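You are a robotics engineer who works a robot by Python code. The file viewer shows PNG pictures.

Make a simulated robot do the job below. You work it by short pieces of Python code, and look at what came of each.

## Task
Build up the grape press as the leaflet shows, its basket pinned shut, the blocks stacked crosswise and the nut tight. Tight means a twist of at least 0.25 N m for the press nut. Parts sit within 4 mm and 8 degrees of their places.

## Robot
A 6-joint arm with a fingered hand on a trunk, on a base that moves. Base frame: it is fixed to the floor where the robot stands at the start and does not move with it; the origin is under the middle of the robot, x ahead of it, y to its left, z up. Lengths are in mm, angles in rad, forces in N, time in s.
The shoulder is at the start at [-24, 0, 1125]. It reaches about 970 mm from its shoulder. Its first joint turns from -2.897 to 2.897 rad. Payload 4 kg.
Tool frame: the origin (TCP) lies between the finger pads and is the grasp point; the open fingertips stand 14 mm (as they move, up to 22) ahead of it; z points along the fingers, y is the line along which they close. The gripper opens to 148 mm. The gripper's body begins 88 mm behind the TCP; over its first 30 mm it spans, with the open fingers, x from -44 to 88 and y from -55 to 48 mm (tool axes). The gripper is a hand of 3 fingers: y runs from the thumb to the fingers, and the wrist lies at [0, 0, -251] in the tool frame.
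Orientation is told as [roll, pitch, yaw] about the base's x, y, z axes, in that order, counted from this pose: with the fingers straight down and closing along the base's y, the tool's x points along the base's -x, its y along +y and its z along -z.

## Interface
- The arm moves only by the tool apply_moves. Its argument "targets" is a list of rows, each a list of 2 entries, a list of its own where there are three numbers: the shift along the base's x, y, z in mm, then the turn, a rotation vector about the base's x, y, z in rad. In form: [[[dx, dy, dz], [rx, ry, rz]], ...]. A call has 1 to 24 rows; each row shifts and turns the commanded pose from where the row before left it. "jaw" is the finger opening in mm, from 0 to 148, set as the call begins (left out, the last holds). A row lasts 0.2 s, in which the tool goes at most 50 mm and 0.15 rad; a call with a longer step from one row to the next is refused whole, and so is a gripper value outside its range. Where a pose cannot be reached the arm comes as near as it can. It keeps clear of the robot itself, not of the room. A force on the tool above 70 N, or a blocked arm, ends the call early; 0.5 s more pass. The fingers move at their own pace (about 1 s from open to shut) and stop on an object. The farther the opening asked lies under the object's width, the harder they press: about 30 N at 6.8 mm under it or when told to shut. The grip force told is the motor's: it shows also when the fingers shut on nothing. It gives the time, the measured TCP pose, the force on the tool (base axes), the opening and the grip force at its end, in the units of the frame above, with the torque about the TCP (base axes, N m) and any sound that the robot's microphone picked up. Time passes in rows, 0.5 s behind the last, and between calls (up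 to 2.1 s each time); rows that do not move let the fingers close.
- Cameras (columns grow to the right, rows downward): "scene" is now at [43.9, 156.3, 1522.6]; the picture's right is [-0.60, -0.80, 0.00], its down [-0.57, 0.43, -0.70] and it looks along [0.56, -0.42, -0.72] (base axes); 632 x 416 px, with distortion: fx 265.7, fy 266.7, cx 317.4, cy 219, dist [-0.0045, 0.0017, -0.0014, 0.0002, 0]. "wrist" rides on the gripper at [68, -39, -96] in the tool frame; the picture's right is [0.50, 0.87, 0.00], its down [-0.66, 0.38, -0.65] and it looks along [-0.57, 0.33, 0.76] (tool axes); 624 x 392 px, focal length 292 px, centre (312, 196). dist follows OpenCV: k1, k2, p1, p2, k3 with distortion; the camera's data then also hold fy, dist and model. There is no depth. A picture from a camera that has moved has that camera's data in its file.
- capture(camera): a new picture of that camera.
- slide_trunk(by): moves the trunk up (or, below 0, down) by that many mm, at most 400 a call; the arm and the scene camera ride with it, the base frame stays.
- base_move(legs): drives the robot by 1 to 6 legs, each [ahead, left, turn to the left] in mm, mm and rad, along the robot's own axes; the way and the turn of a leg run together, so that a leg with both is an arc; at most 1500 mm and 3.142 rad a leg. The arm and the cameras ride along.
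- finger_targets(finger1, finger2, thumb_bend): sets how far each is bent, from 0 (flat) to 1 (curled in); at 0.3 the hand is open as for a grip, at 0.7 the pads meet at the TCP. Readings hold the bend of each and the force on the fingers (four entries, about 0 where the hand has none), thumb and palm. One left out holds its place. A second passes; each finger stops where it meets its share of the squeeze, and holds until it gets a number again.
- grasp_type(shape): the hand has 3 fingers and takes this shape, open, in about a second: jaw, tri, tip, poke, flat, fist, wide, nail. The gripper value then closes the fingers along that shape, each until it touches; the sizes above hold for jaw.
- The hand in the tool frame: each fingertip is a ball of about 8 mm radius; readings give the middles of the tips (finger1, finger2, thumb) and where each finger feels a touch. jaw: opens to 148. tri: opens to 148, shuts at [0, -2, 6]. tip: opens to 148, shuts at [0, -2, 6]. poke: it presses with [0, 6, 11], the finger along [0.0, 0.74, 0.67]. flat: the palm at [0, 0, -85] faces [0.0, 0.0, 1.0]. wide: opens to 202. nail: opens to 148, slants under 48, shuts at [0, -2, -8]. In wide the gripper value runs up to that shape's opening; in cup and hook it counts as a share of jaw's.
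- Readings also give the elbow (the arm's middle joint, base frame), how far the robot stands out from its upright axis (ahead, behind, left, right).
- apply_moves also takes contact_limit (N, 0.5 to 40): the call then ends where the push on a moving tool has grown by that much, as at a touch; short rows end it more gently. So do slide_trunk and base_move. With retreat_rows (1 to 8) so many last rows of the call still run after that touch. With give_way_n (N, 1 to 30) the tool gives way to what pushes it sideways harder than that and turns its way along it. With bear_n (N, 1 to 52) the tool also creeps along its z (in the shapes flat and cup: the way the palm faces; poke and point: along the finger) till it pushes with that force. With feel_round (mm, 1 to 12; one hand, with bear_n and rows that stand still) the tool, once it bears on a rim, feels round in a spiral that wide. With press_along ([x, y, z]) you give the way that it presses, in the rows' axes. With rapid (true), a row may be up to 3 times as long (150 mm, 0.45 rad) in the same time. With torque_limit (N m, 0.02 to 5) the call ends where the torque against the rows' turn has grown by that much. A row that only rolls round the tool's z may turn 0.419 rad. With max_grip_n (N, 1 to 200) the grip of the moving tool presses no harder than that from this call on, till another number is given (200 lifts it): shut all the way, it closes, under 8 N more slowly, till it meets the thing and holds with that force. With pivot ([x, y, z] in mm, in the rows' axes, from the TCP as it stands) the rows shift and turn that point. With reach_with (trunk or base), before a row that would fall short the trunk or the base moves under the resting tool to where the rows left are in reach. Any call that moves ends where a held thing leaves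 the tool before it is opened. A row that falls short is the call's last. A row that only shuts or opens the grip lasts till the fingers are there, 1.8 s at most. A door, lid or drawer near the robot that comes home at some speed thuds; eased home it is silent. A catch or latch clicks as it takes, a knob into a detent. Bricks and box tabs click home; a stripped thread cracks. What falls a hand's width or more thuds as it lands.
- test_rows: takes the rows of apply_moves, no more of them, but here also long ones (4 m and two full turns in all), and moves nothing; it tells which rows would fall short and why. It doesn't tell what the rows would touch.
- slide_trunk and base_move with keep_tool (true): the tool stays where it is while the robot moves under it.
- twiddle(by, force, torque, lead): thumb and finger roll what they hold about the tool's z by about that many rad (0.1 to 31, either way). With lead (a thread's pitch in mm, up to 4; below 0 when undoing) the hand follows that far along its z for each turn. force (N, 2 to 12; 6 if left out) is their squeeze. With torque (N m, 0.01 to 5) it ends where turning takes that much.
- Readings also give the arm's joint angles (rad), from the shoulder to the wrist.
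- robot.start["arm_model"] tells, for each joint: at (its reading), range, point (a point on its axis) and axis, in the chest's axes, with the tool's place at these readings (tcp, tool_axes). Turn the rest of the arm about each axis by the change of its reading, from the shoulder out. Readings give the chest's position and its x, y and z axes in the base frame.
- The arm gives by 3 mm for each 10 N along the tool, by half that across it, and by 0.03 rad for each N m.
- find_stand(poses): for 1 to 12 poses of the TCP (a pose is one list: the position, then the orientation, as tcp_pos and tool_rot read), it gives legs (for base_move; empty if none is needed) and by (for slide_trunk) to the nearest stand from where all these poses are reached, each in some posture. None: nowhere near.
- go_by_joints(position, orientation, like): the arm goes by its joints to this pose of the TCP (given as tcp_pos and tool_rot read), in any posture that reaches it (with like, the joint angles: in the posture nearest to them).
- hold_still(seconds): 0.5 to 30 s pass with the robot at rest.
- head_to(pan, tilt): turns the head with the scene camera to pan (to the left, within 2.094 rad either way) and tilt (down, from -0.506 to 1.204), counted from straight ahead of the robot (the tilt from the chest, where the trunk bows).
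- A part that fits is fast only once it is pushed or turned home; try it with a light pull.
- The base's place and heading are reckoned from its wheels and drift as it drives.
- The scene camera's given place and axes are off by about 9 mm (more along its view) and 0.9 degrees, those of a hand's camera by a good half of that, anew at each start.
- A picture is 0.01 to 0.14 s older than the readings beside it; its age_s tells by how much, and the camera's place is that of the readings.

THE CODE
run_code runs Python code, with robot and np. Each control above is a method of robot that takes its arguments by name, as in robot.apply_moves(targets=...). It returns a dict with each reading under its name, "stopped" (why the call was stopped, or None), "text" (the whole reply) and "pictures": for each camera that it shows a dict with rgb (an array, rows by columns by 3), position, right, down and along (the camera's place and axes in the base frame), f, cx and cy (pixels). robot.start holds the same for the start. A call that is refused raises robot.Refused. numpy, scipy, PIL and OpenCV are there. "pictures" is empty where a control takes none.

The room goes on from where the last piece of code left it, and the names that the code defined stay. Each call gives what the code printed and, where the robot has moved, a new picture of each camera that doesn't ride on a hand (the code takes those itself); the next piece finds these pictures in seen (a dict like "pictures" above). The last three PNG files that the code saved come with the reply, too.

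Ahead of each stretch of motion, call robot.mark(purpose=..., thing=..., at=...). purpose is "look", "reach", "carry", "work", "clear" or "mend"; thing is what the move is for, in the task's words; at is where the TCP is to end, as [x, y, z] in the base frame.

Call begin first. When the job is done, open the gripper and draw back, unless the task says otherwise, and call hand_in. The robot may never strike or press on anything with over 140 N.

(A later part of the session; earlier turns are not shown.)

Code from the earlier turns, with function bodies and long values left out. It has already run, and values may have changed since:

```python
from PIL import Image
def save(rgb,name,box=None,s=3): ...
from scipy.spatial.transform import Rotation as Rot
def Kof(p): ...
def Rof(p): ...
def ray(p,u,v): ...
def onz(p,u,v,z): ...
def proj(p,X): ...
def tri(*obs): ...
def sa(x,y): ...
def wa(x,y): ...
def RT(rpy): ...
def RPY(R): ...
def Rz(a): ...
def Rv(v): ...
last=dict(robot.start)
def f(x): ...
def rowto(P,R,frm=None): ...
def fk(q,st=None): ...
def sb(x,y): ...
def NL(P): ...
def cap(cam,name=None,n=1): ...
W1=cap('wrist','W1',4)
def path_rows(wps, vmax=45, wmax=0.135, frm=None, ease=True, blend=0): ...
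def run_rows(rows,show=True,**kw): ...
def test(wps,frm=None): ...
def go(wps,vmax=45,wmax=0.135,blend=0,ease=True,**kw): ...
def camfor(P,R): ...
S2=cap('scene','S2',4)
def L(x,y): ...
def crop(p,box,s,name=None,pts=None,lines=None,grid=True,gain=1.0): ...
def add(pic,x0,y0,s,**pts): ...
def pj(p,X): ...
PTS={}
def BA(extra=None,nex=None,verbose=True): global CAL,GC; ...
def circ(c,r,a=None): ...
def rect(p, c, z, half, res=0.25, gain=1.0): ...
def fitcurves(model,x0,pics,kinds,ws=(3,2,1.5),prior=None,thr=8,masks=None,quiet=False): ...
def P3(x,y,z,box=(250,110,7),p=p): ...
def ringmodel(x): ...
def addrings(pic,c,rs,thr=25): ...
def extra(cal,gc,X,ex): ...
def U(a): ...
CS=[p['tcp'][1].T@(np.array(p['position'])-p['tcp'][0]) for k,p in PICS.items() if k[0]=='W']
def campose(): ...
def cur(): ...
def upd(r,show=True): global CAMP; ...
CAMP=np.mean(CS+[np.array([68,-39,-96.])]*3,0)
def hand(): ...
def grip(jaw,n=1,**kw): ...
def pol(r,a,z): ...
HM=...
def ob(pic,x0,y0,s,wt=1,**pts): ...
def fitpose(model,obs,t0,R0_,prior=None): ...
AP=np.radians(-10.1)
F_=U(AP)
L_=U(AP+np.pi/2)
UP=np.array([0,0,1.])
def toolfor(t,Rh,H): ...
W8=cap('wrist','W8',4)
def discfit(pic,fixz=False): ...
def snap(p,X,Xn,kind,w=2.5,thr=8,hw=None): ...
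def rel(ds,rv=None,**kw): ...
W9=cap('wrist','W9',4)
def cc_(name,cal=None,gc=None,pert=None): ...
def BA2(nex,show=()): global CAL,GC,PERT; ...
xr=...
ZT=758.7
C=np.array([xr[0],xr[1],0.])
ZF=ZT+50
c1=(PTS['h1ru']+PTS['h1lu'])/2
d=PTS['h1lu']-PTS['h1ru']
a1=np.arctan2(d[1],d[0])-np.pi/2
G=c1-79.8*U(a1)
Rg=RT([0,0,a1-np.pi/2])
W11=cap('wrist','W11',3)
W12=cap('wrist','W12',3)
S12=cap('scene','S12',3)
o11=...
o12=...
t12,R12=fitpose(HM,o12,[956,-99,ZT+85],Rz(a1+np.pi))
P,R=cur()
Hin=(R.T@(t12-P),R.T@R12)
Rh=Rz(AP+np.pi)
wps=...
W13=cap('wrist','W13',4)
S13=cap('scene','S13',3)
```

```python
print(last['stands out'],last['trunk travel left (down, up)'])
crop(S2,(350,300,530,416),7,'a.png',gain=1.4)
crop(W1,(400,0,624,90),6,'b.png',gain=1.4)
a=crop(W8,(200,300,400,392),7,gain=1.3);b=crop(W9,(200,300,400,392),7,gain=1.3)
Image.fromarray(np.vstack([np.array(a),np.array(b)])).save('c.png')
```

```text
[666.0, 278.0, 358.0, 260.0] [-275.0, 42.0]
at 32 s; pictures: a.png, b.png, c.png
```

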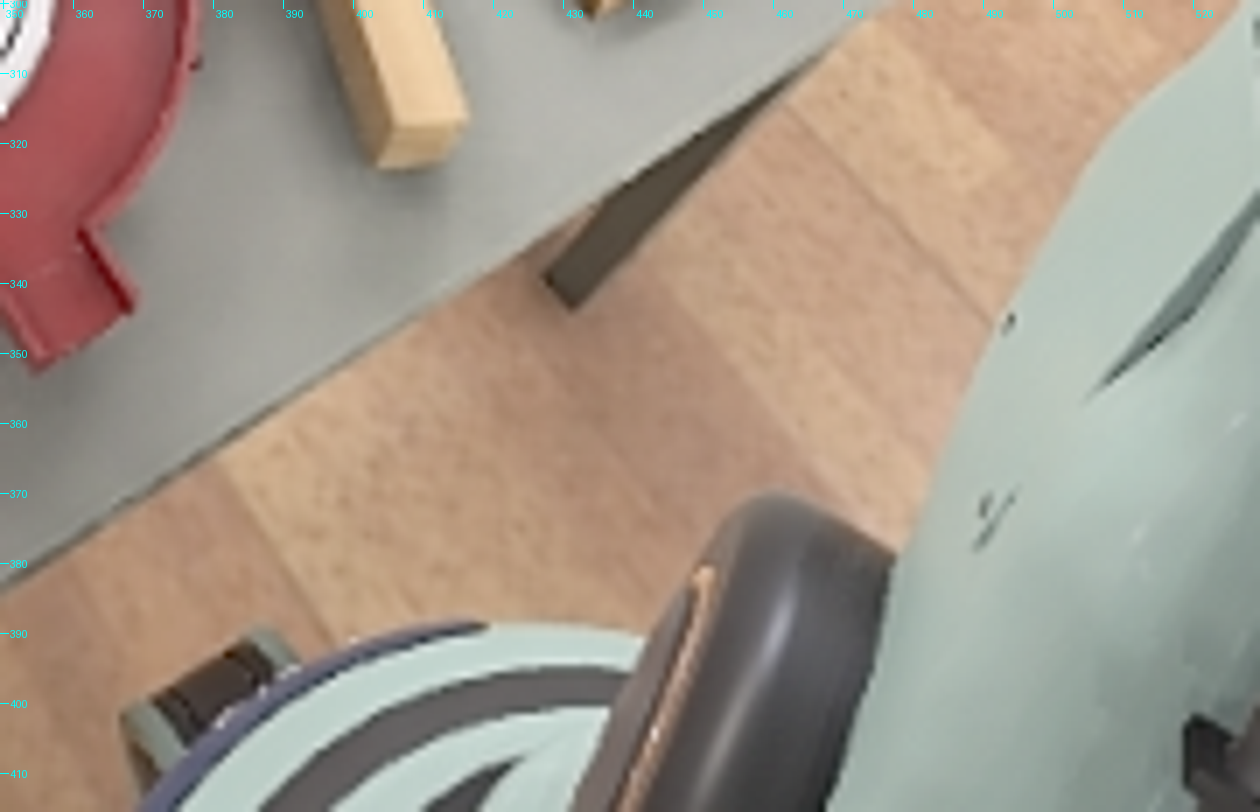

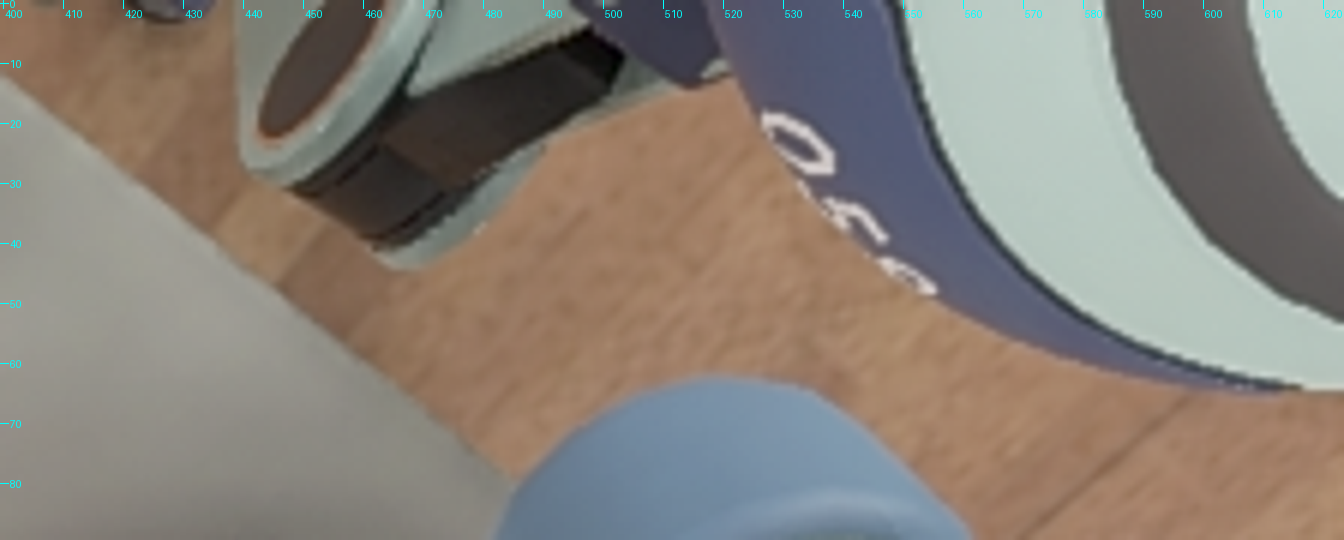

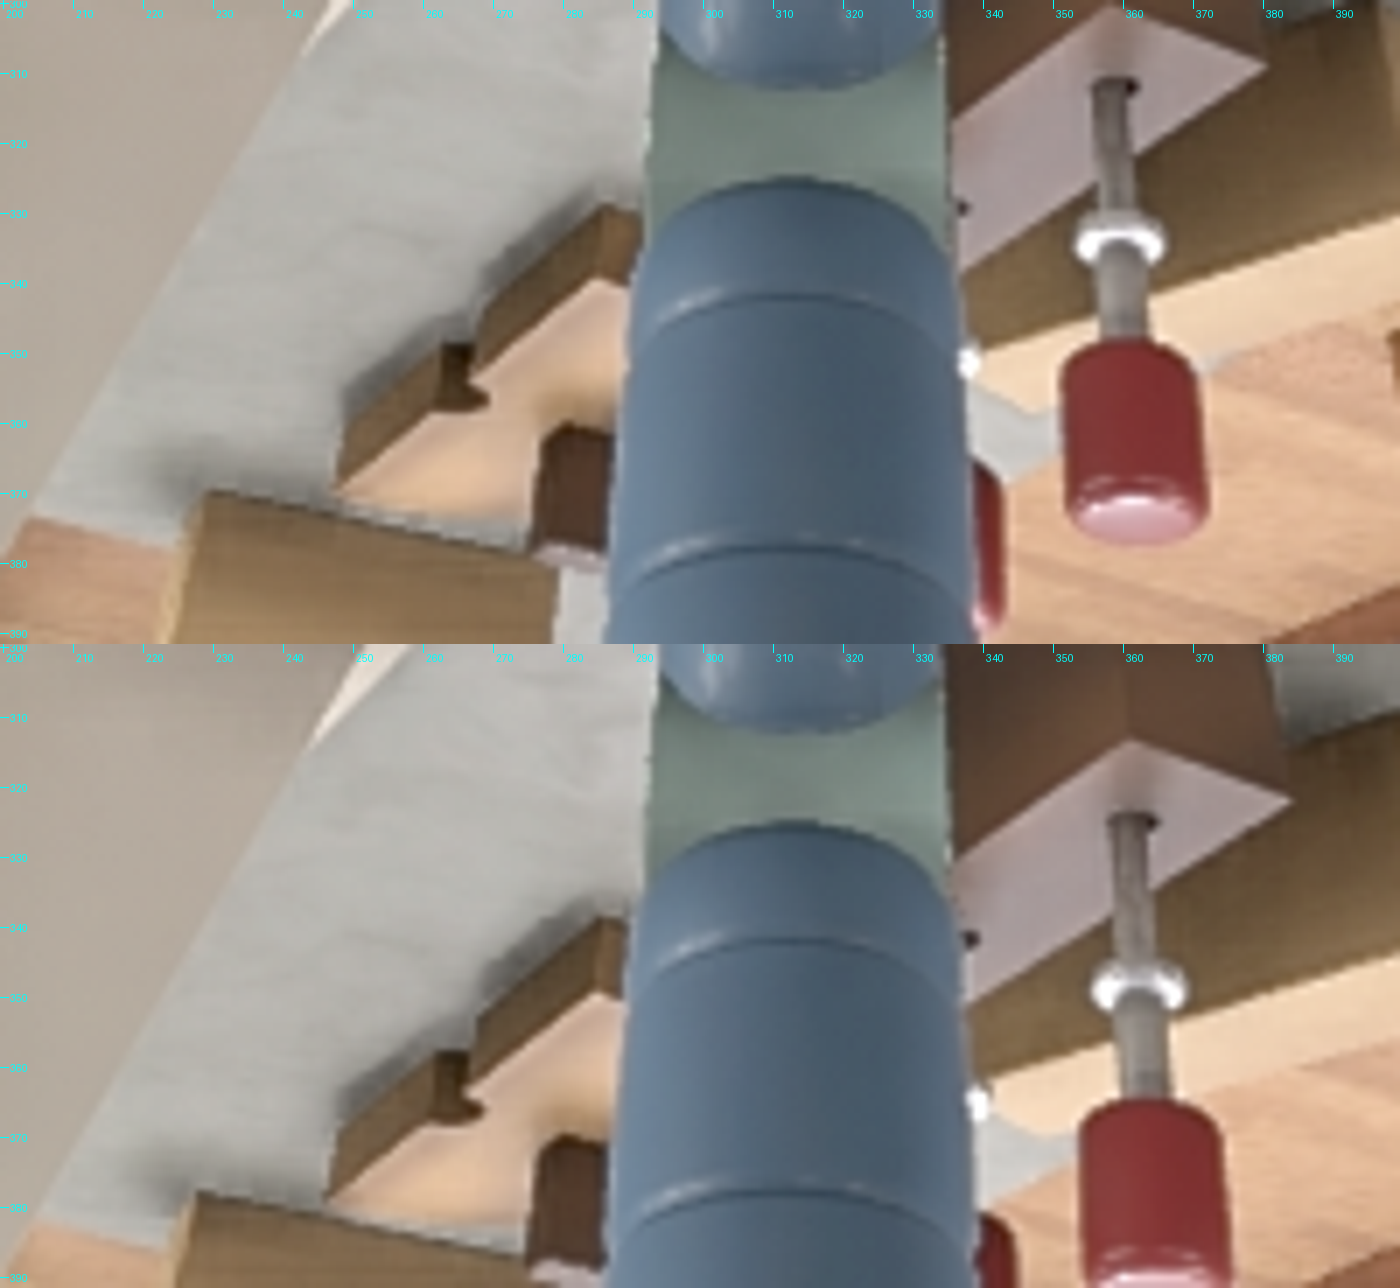

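```python
def Q(pic,x0,y0,s,x,y,z): return onz(cc_(pic),x0+x/s-.5,y0+y/s-.5,z)
def RB(P):
    x,y,h=last['robot x, y, heading'];return Rz(-h)@(np.array(P)-[x,y,0])
print('leg foot',RB(Q('S2',350,300,7,573,309,0)),RB(Q('S2',350,300,7,544,280,0)))
print('edge',RB(Q('S2',350,300,7,0,588,ZT)),RB(Q('S2',350,300,7,880,5,ZT)),RB(Q('S2',310,140,6,1284,762,ZT)),RB(Q('S2',310,140,6,535,168,ZT)))
for a,b in [((258,627),(245,170)),((122,712),(410,268))]:
    X,e=tri((cc_('S2'),350+a[0]/7,300+a[1]/7),(cc_('W1'),400+b[0]/6,b[1]/6));print('knee',RB(X),e)
X,e=tri((cc_('S2'),350+255/7,300+690/7),(cc_('W1'),400+855/6,210/6));print('waist text',RB(X),e)
for z in (600,700,760):
    print(z,[RB(Q('S2',350,300,7,*a,z)).round() for a in [(135,808),(290,670),(470,622),(640,636)]])
B0=Q('W8',200,300,7,604,203,ZT);B1=Q('W8',200,300,7,345,422,ZT);print('boardB ends',B0,B1,RB(B0),RB(B1),np.linalg.norm(B0-B1))
B0=Q('W8',200,300,7,203,490,ZT);B1=Q('W8',200,300,7,558,556,ZT);print('b4',B0,B1,RB(B0),RB(B1),np.linalg.norm(B0-B1))
print('b4 top',RB(Q('S2',310,140,6,568,183,802)),RB(Q('S2',310,140,6,543,196,802)))
print('leaflet top',RB(PTS['LTL']),RB(PTS['LTR']) if 'LTR' in PTS else RB(Q('S2',310,140,6,976,68,PTS['LTL'][2])),RB(PTS['LBL']),RB(PTS['LBR']),'stand back',RB(Q('S2',310,140,6,226,607,ZT+2)))
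print('press',RB(C),'pins',RB(PTS['p1h']),RB(PTS['p2h']) if 'p2h' in PTS else '', 'b3',RB((PTS['b3a']+PTS['b3d'])/2),'b1',RB((PTS['b1a']+PTS['b1c'])/2),'b2',RB((PTS['b2b']+PTS['b2d'])/2),'plate',RB(PTS['plate']),'nut',RB(PTS['nut']),'A',RB(Q('S2',310,140,6,815,795,ZT+38)))
print('pillar',[RB(Q('S0',0,0,1,*a,0)) for a in [(405,265),(419,275),(430,268)]])
```

```text
leg foot [ 177.6 -592.7   -0. ] [ 204.3 -589.1    0. ]
edge [149.3  27.6 758.7] [ 142.  -418.   758.7] [ 141.9 -651.4  758.7] [ 755.7 -659.1  758.7]
knee [114.6 -67.2 664.2] [16.0, 16.0]
knee [113.6  -5.2 664.7] [11.1, 11.1]
waist text [ 77.3 -14.9 822. ] [1.3, 1.3]
600 [array([ 79.,  -4., 600.]), array([ 85., -88., 600.]), array([  61., -164.,  600.]), array([  22., -221.,  600.])]
700 [array([ 77.,  14., 700.]), array([ 82., -60., 700.]), array([  61., -128.,  700.]), array([  26., -179.,  700.])]
760 [array([ 76.,  25., 760.]), array([ 80., -44., 760.]), array([  61., -107.,  760.]), array([  29., -154.,  760.])]
boardB ends [ 758.  -678.9  758.7] [ 730.1 -828.4  758.7] [ 596.8 -393.6  758.7] [ 594.  -545.7  758.7] 152.09531394604463
b4 [ 702.8 -894.7  758.7] [ 811.3 -895.6  758.7] [ 577.9 -615.5  758.7] [ 685.1 -598.5  758.7] 108.56468392590186
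b4 top [ 689.8 -620.2  802. ] [ 687.3 -594.6  802. ]
leaflet top [ 473.2 -210.1 1025.4] [ 456.  -627.8 1025.4] [ 324.5 -203.9  763.9] [ 307.4 -623.5  763.9] stand back [ 518.  -212.7  760.7]
press [349.4 -35.1   0. ] pins [ 606.8 -214.3  809.4]  b3 [ 680.5 -284.7  802.3] b1 [334.1 289.  797.9] b2 [ 239.8 -218.2  801.6] plate [625.8 -16.  782.8] nut [247.9 199.2 784.7] A [ 244.6 -386.7  796.7]
pillar [array([ 451.1, -719.9,    0. ]), array([ 344.4, -747.5,    0. ]), array([ 351.3, -852.5,    0. ])]
at 32 s; pictures: none, as the robot has not moved
```

```python
wps=[toolfor(C+120*F_+262*L_+846*UP,Rh,Hin),toolfor(C-52*F_+265*L_+848*UP,Rh,Hin)]
if go(wps,vmax=42,blend=10):
    print(last['stands out'])
    r=upd(robot.base_move(legs=[[0,-265,0]]));print(r['robot x, y, heading'],r['stands out']);hand()
    W13=cap('wrist','W13',4);S13=cap('scene','S13',3);crop(W13,(0,0,624,392),2.5,'a.png',gain=1.3);crop(S13,(130,200,400,416),5,'b.png',gain=1.3)
```

```text
t 35.0 stop None | pos [488.4, -3.2, 910.1] rot [0.076, 0.01, -1.739] F [0.3, 0.5, -3.6] M [-0.01, 0.12, 0.0] gap 13.6 ff 29.9 q [-0.813, 0.237, 0.0, 2.438, -0.438, 0.344, 1.22]
    ['touch: [-, -, [-0.1, -11.0, 5.4]]', "joints allow a turn about the tool's z of: [1.745, -4.189]"]
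[260.0, 278.0, 358.0, 260.0]
t 38.1 stop None | pos [442.6, -265.5, 908.8] rot [0.074, 0.01, -1.735] F [-0.1, -0.1, -4.4] M [-0.01, 0.12, 0.01] gap 13.6 ff 29.9 q [-0.812, 0.237, 0.0, 2.436, -0.431, 0.346, 1.211]
    ['touch: [-, -, [-0.3, -11.0, 5.1]]']
[190.9, -460.3, -0.16] [260.0, 278.0, 359.0, 260.0]
tips [[4.6, 6.7, 4.5], [-5.7, 7.1, 3.2], [-0.7, -15.4, 5.1]] forces [0.0, 0.1, 0.1, 0.0, 28.6, 0.0] bend [0.71, 0.71, 0.65]
at 38 s; pictures: scene, a.png, b.png
```

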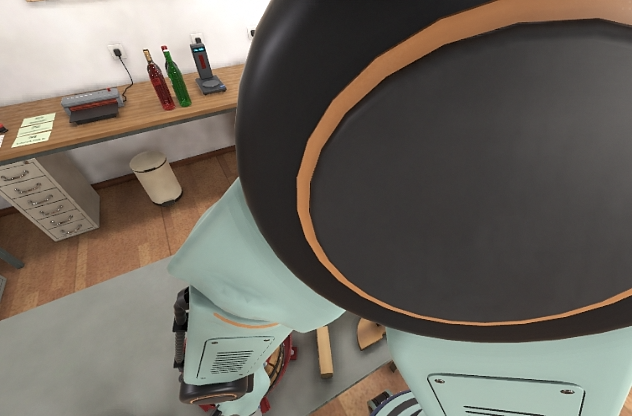

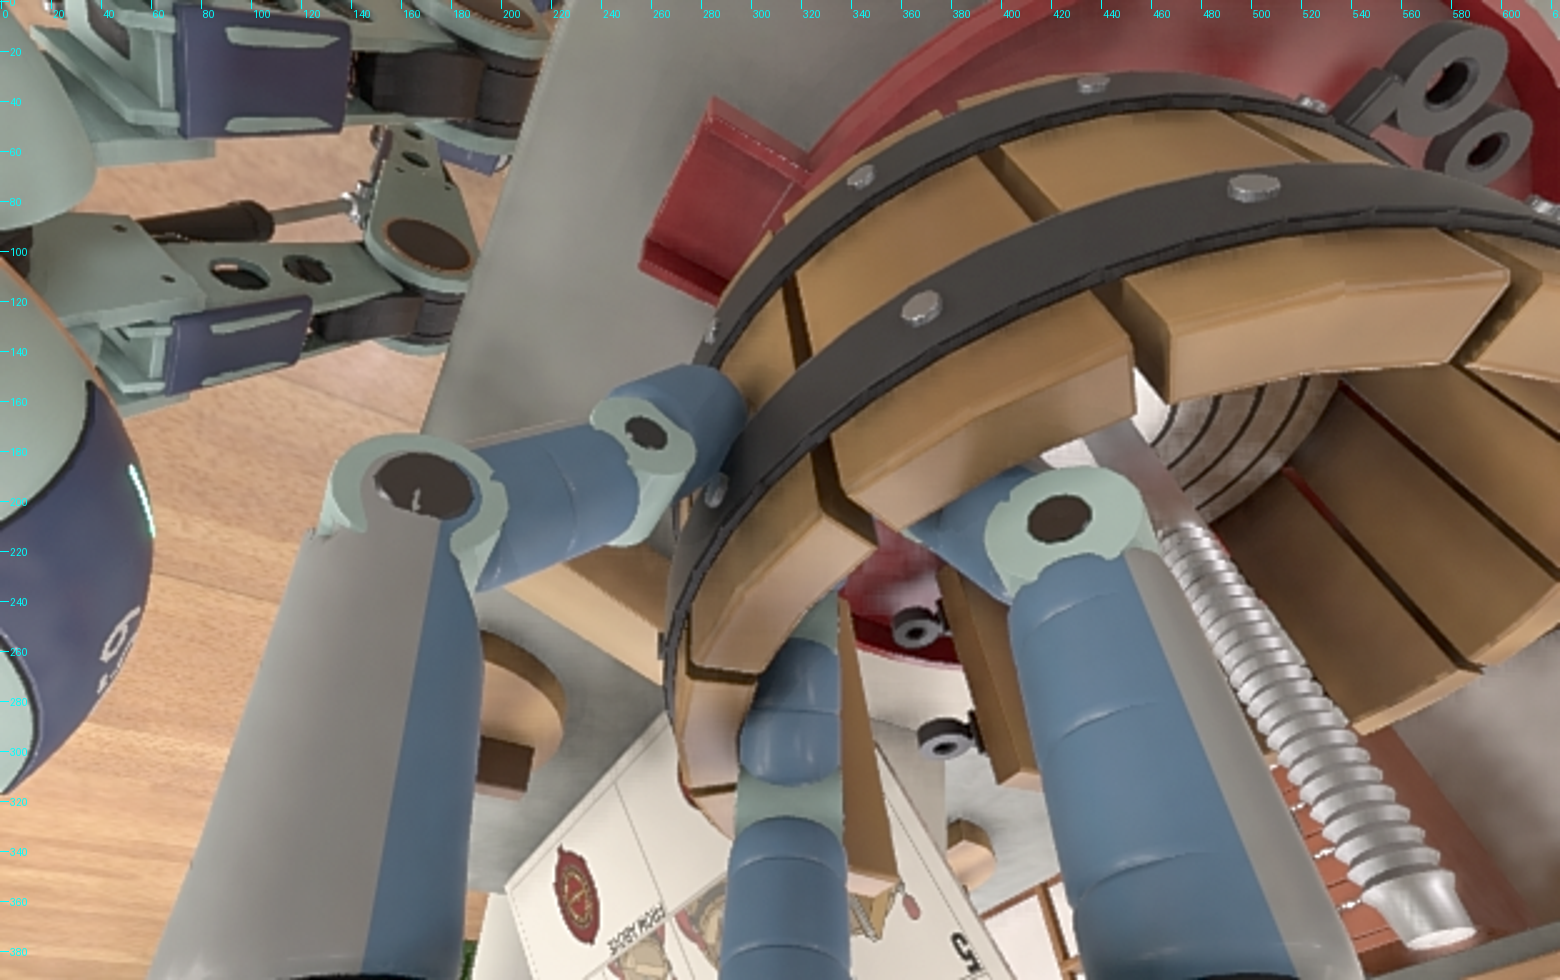

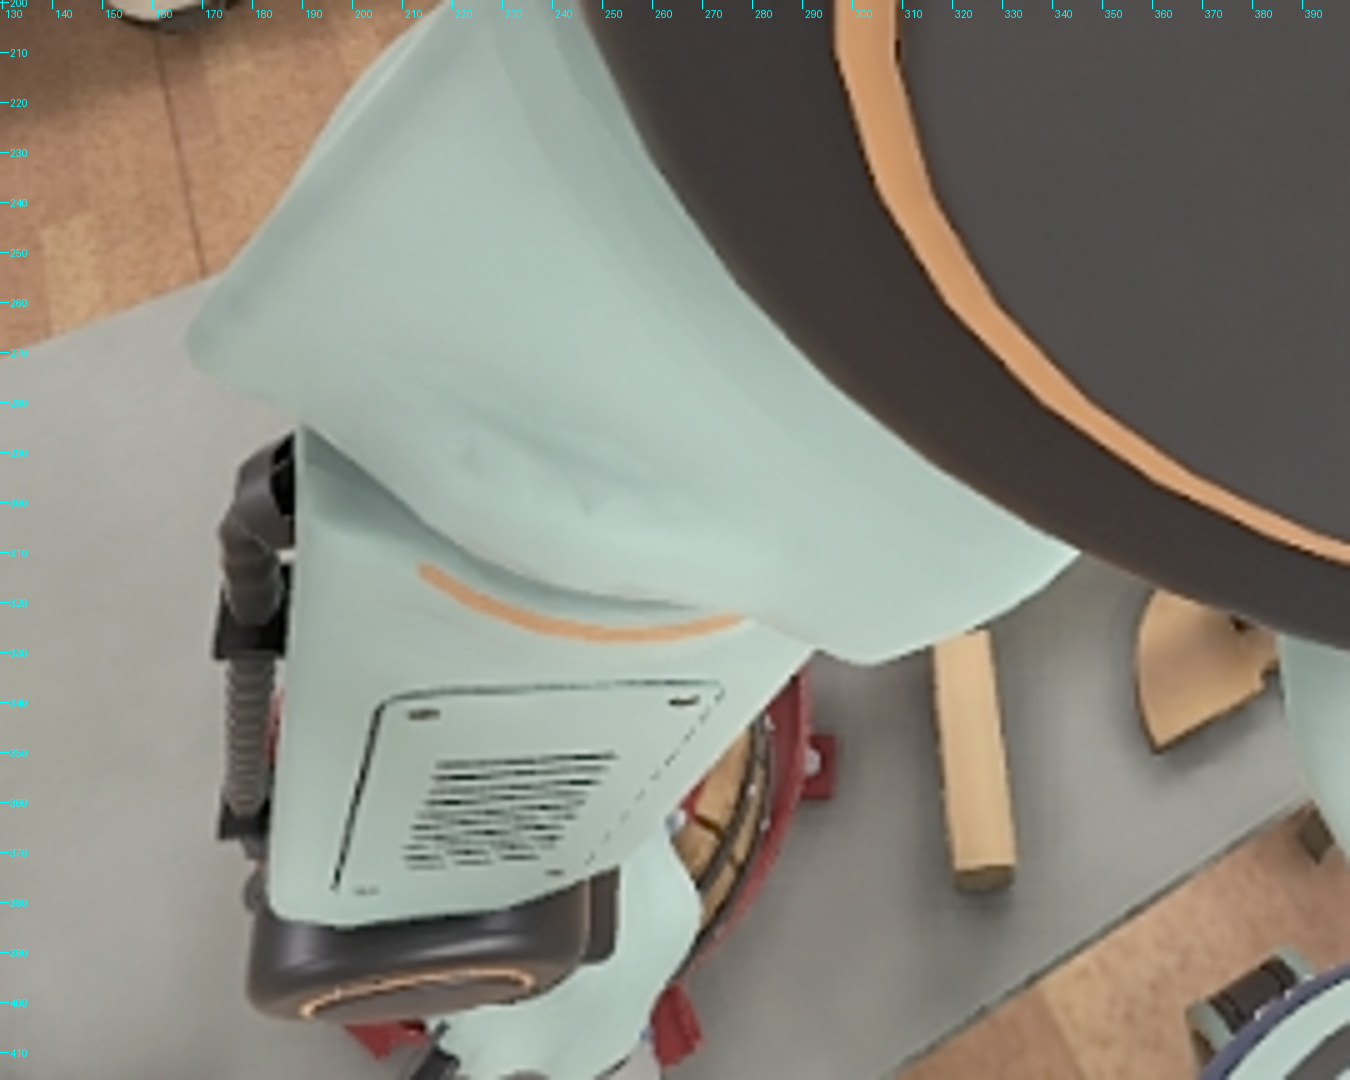

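```python
crop(W13,(400,0,624,200),7,'a.png',gain=1.4)
crop(W13,(320,180,624,392),5,'b.png',gain=1.4)
crop(W13,(240,20,480,230),6,'c.png',gain=1.4)
```

```text
at 38 s; pictures: a.png, b.png, c.png
```

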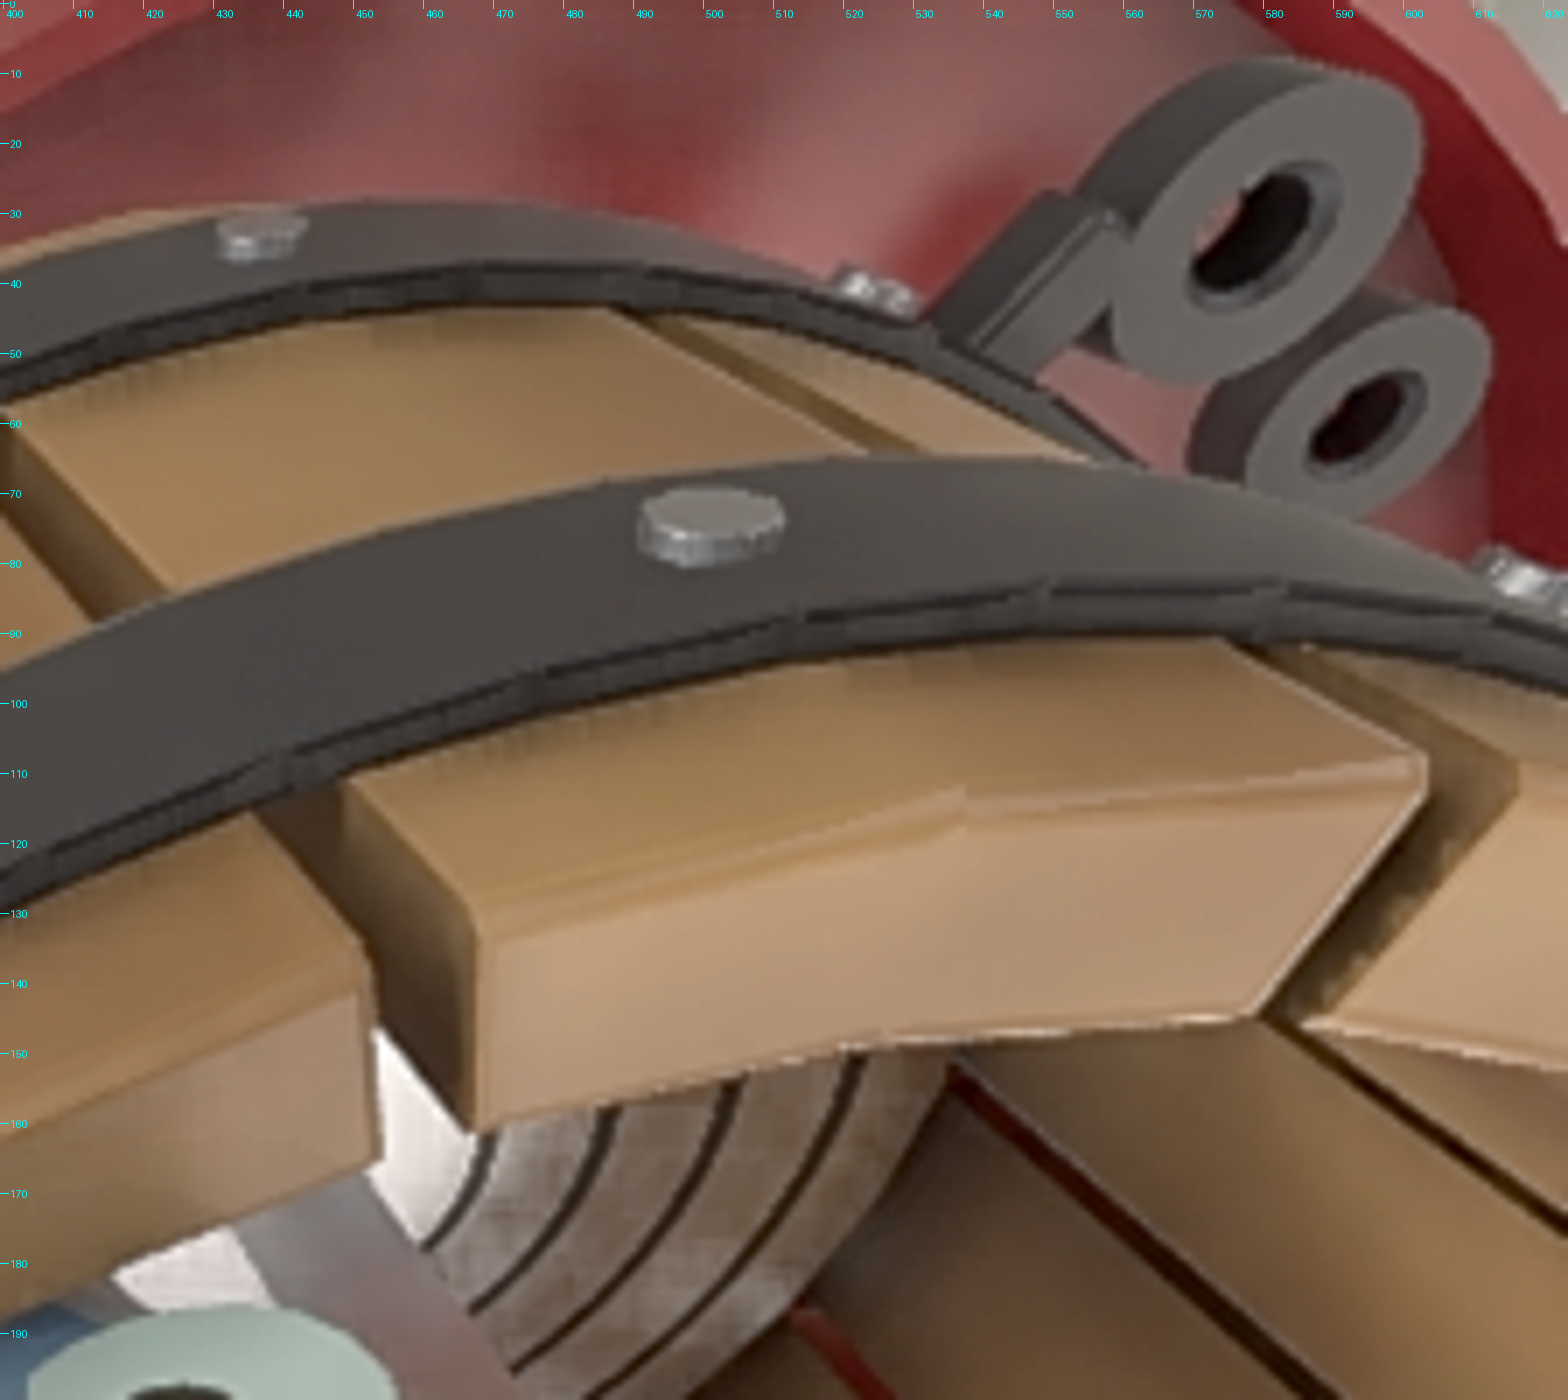

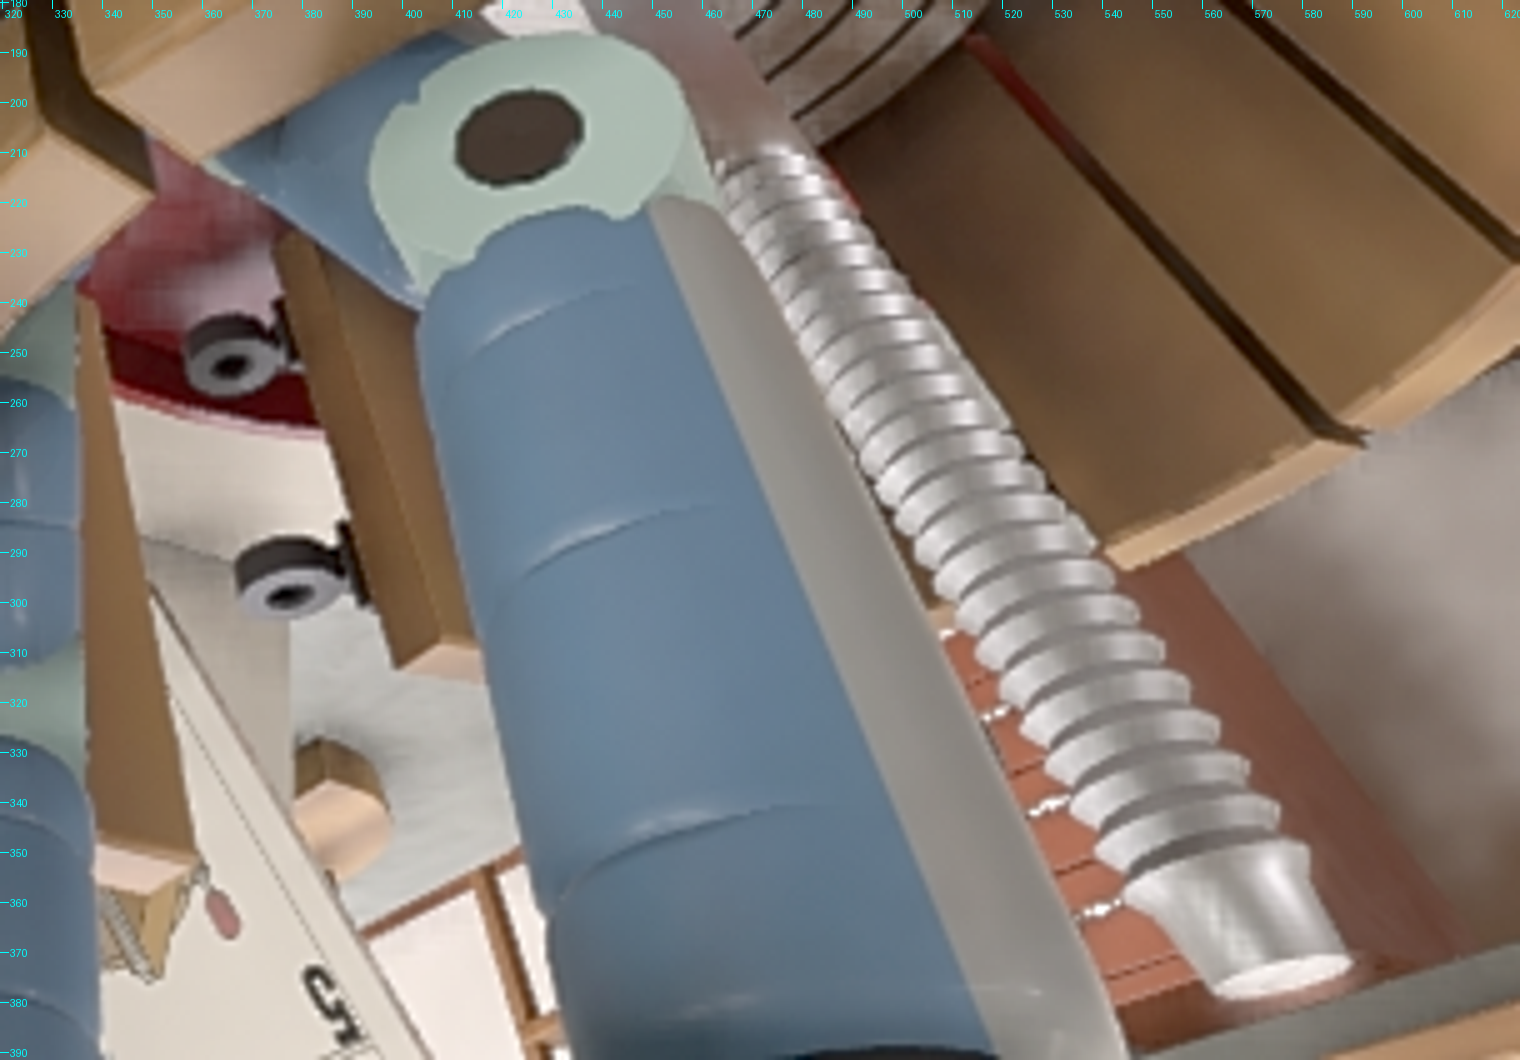

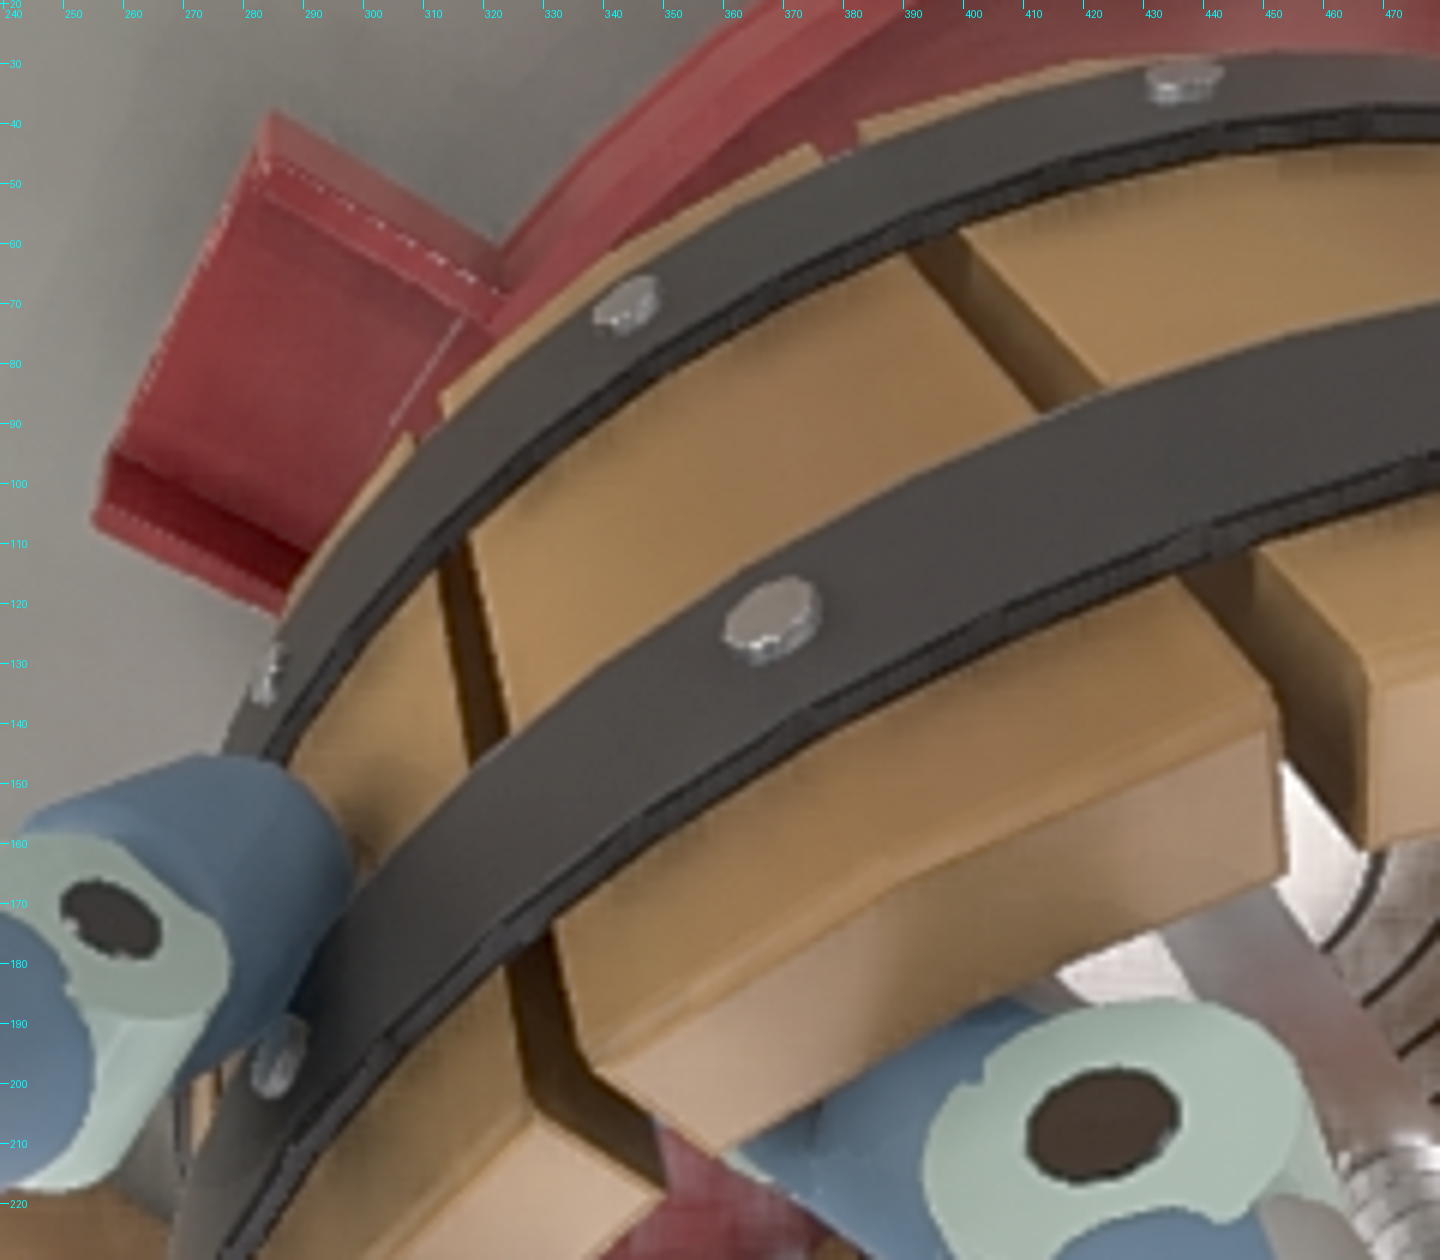

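```python
oh=ob('W13',400,0,7,rl=(1266,235),l7=(876,291),l6=(261,235),u6=(712,523),i1=(1279,1019),i2=(427,1150))+ob('W13',240,20,6,u5=(771,617),u4=(276,1057),l5=(626,303),l4=(268,675),i3=(691,1179))+ob('W13',320,180,5,lei=(197,860),leb=(95,297))
th_,Rh_=fitpose(HM,oh,C-52*F_+848*UP,Rh)
op=ob('W13',400,0,7,ll=(1368,423))+ob('W13',320,180,5,rl=(232,366),ru=(289,595),rei=(437,640),reo=(398,670),g3=(1376,441),reb=(318,240))
tp,Rp=fitpose(HM,op[:-1],C+ZF*UP,Rz(AP),prior=lambda x:x[3:5]/1.5)
print('spindle top',Q('W13',320,180,5,1281,976,PTS['sptop'][2]-ZF+tp[2]))
d13=fitcurves(lambda x:[circ([x[0],x[1],tp[2]+6.3],xr[3]+xr[4]*j) for j in range(4)],tp[:2],['W13'],['dark']*4,ws=(4,3,2),thr=10,masks=lambda ip,j,o:(o[:,1]>455)&(o[:,1]<530)&(o[:,2]>152)&(o[:,2]<205))
print('rel',Rp.T@(th_-tp),np.degrees(Rot.from_matrix(Rz(np.pi)@Rp.T@Rh_).as_euler('xyz')).round(2).tolist())
```

```text
pose [ 521.9 -279.4  846.2] rpy deg [0.22, -0.75, 169.54] res [('rl', 0.8), ('l7', 1.0), ('l6', 0.3), ('u6', 0.7), ('i1', 0.5), ('i2', 0.5), ('u5', 1.3), ('u4', 0.4), ('l5', 0.6), ('l4', 0.5), ('i3', 0.7), ('lei', 0.9), ('leb', 1.3)]
pose [ 573.  -283.4  808.6] rpy deg [-0.0, 0.0, -10.24] res [('ll', 0.5), ('rl', 0.5), ('ru', 0.5), ('rei', 1.2), ('reo', 0.4), ('g3', 58.2)]
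spindle top [ 572.  -283.4  968.6]
fit [571.02, -283.06] n 72 med 0.20
rel [-51.   -5.2  37.6] [0.22, -0.75, -0.22]
at 38 s; pictures: none, as the robot has not moved
```

```python
P,R=cur();Hin=(R.T@(th_-P),R.T@Rh_)
Rt=Rp@Rz(np.pi);Rt=Rz(np.radians(-10.24)+np.pi)
go([toolfor(tp-27*F_+24*UP,Rt,Hin),toolfor(tp-24*F_+4*UP,Rt,Hin)],vmax=20,blend=6);hand()
W14=cap('wrist','W14',4);crop(W14,(400,0,624,200),7,'a.png',gain=1.4)
crop(W14,(320,180,624,392),5,'b.png',gain=1.4)
crop(W14,(240,20,480,230),6,'c.png',gain=1.4)
```

```text
t 39.6 stop None | pos [468.5, -268.3, 874.7] rot [0.083, 0.013, -1.734] F [-0.1, 0.7, -3.7] M [0.01, 0.1, -0.03] gap 13.6 ff 29.8 q [-0.756, 0.363, 0.0, 2.384, -0.548, 0.265, 1.279]
    ['touch: [-, -, [-0.4, -11.5, 4.9]]', "joints allow a turn about the tool's z of: [1.745, -4.363]"]
tips [[4.6, 6.7, 4.5], [-5.7, 7.1, 3.2], [-0.7, -15.4, 5.1]] forces [0.2, 0.2, 0.0, 0.0, 28.8, 0.0] bend [0.71, 0.71, 0.65]
at 40 s; pictures: scene, a.png, b.png, c.png
```

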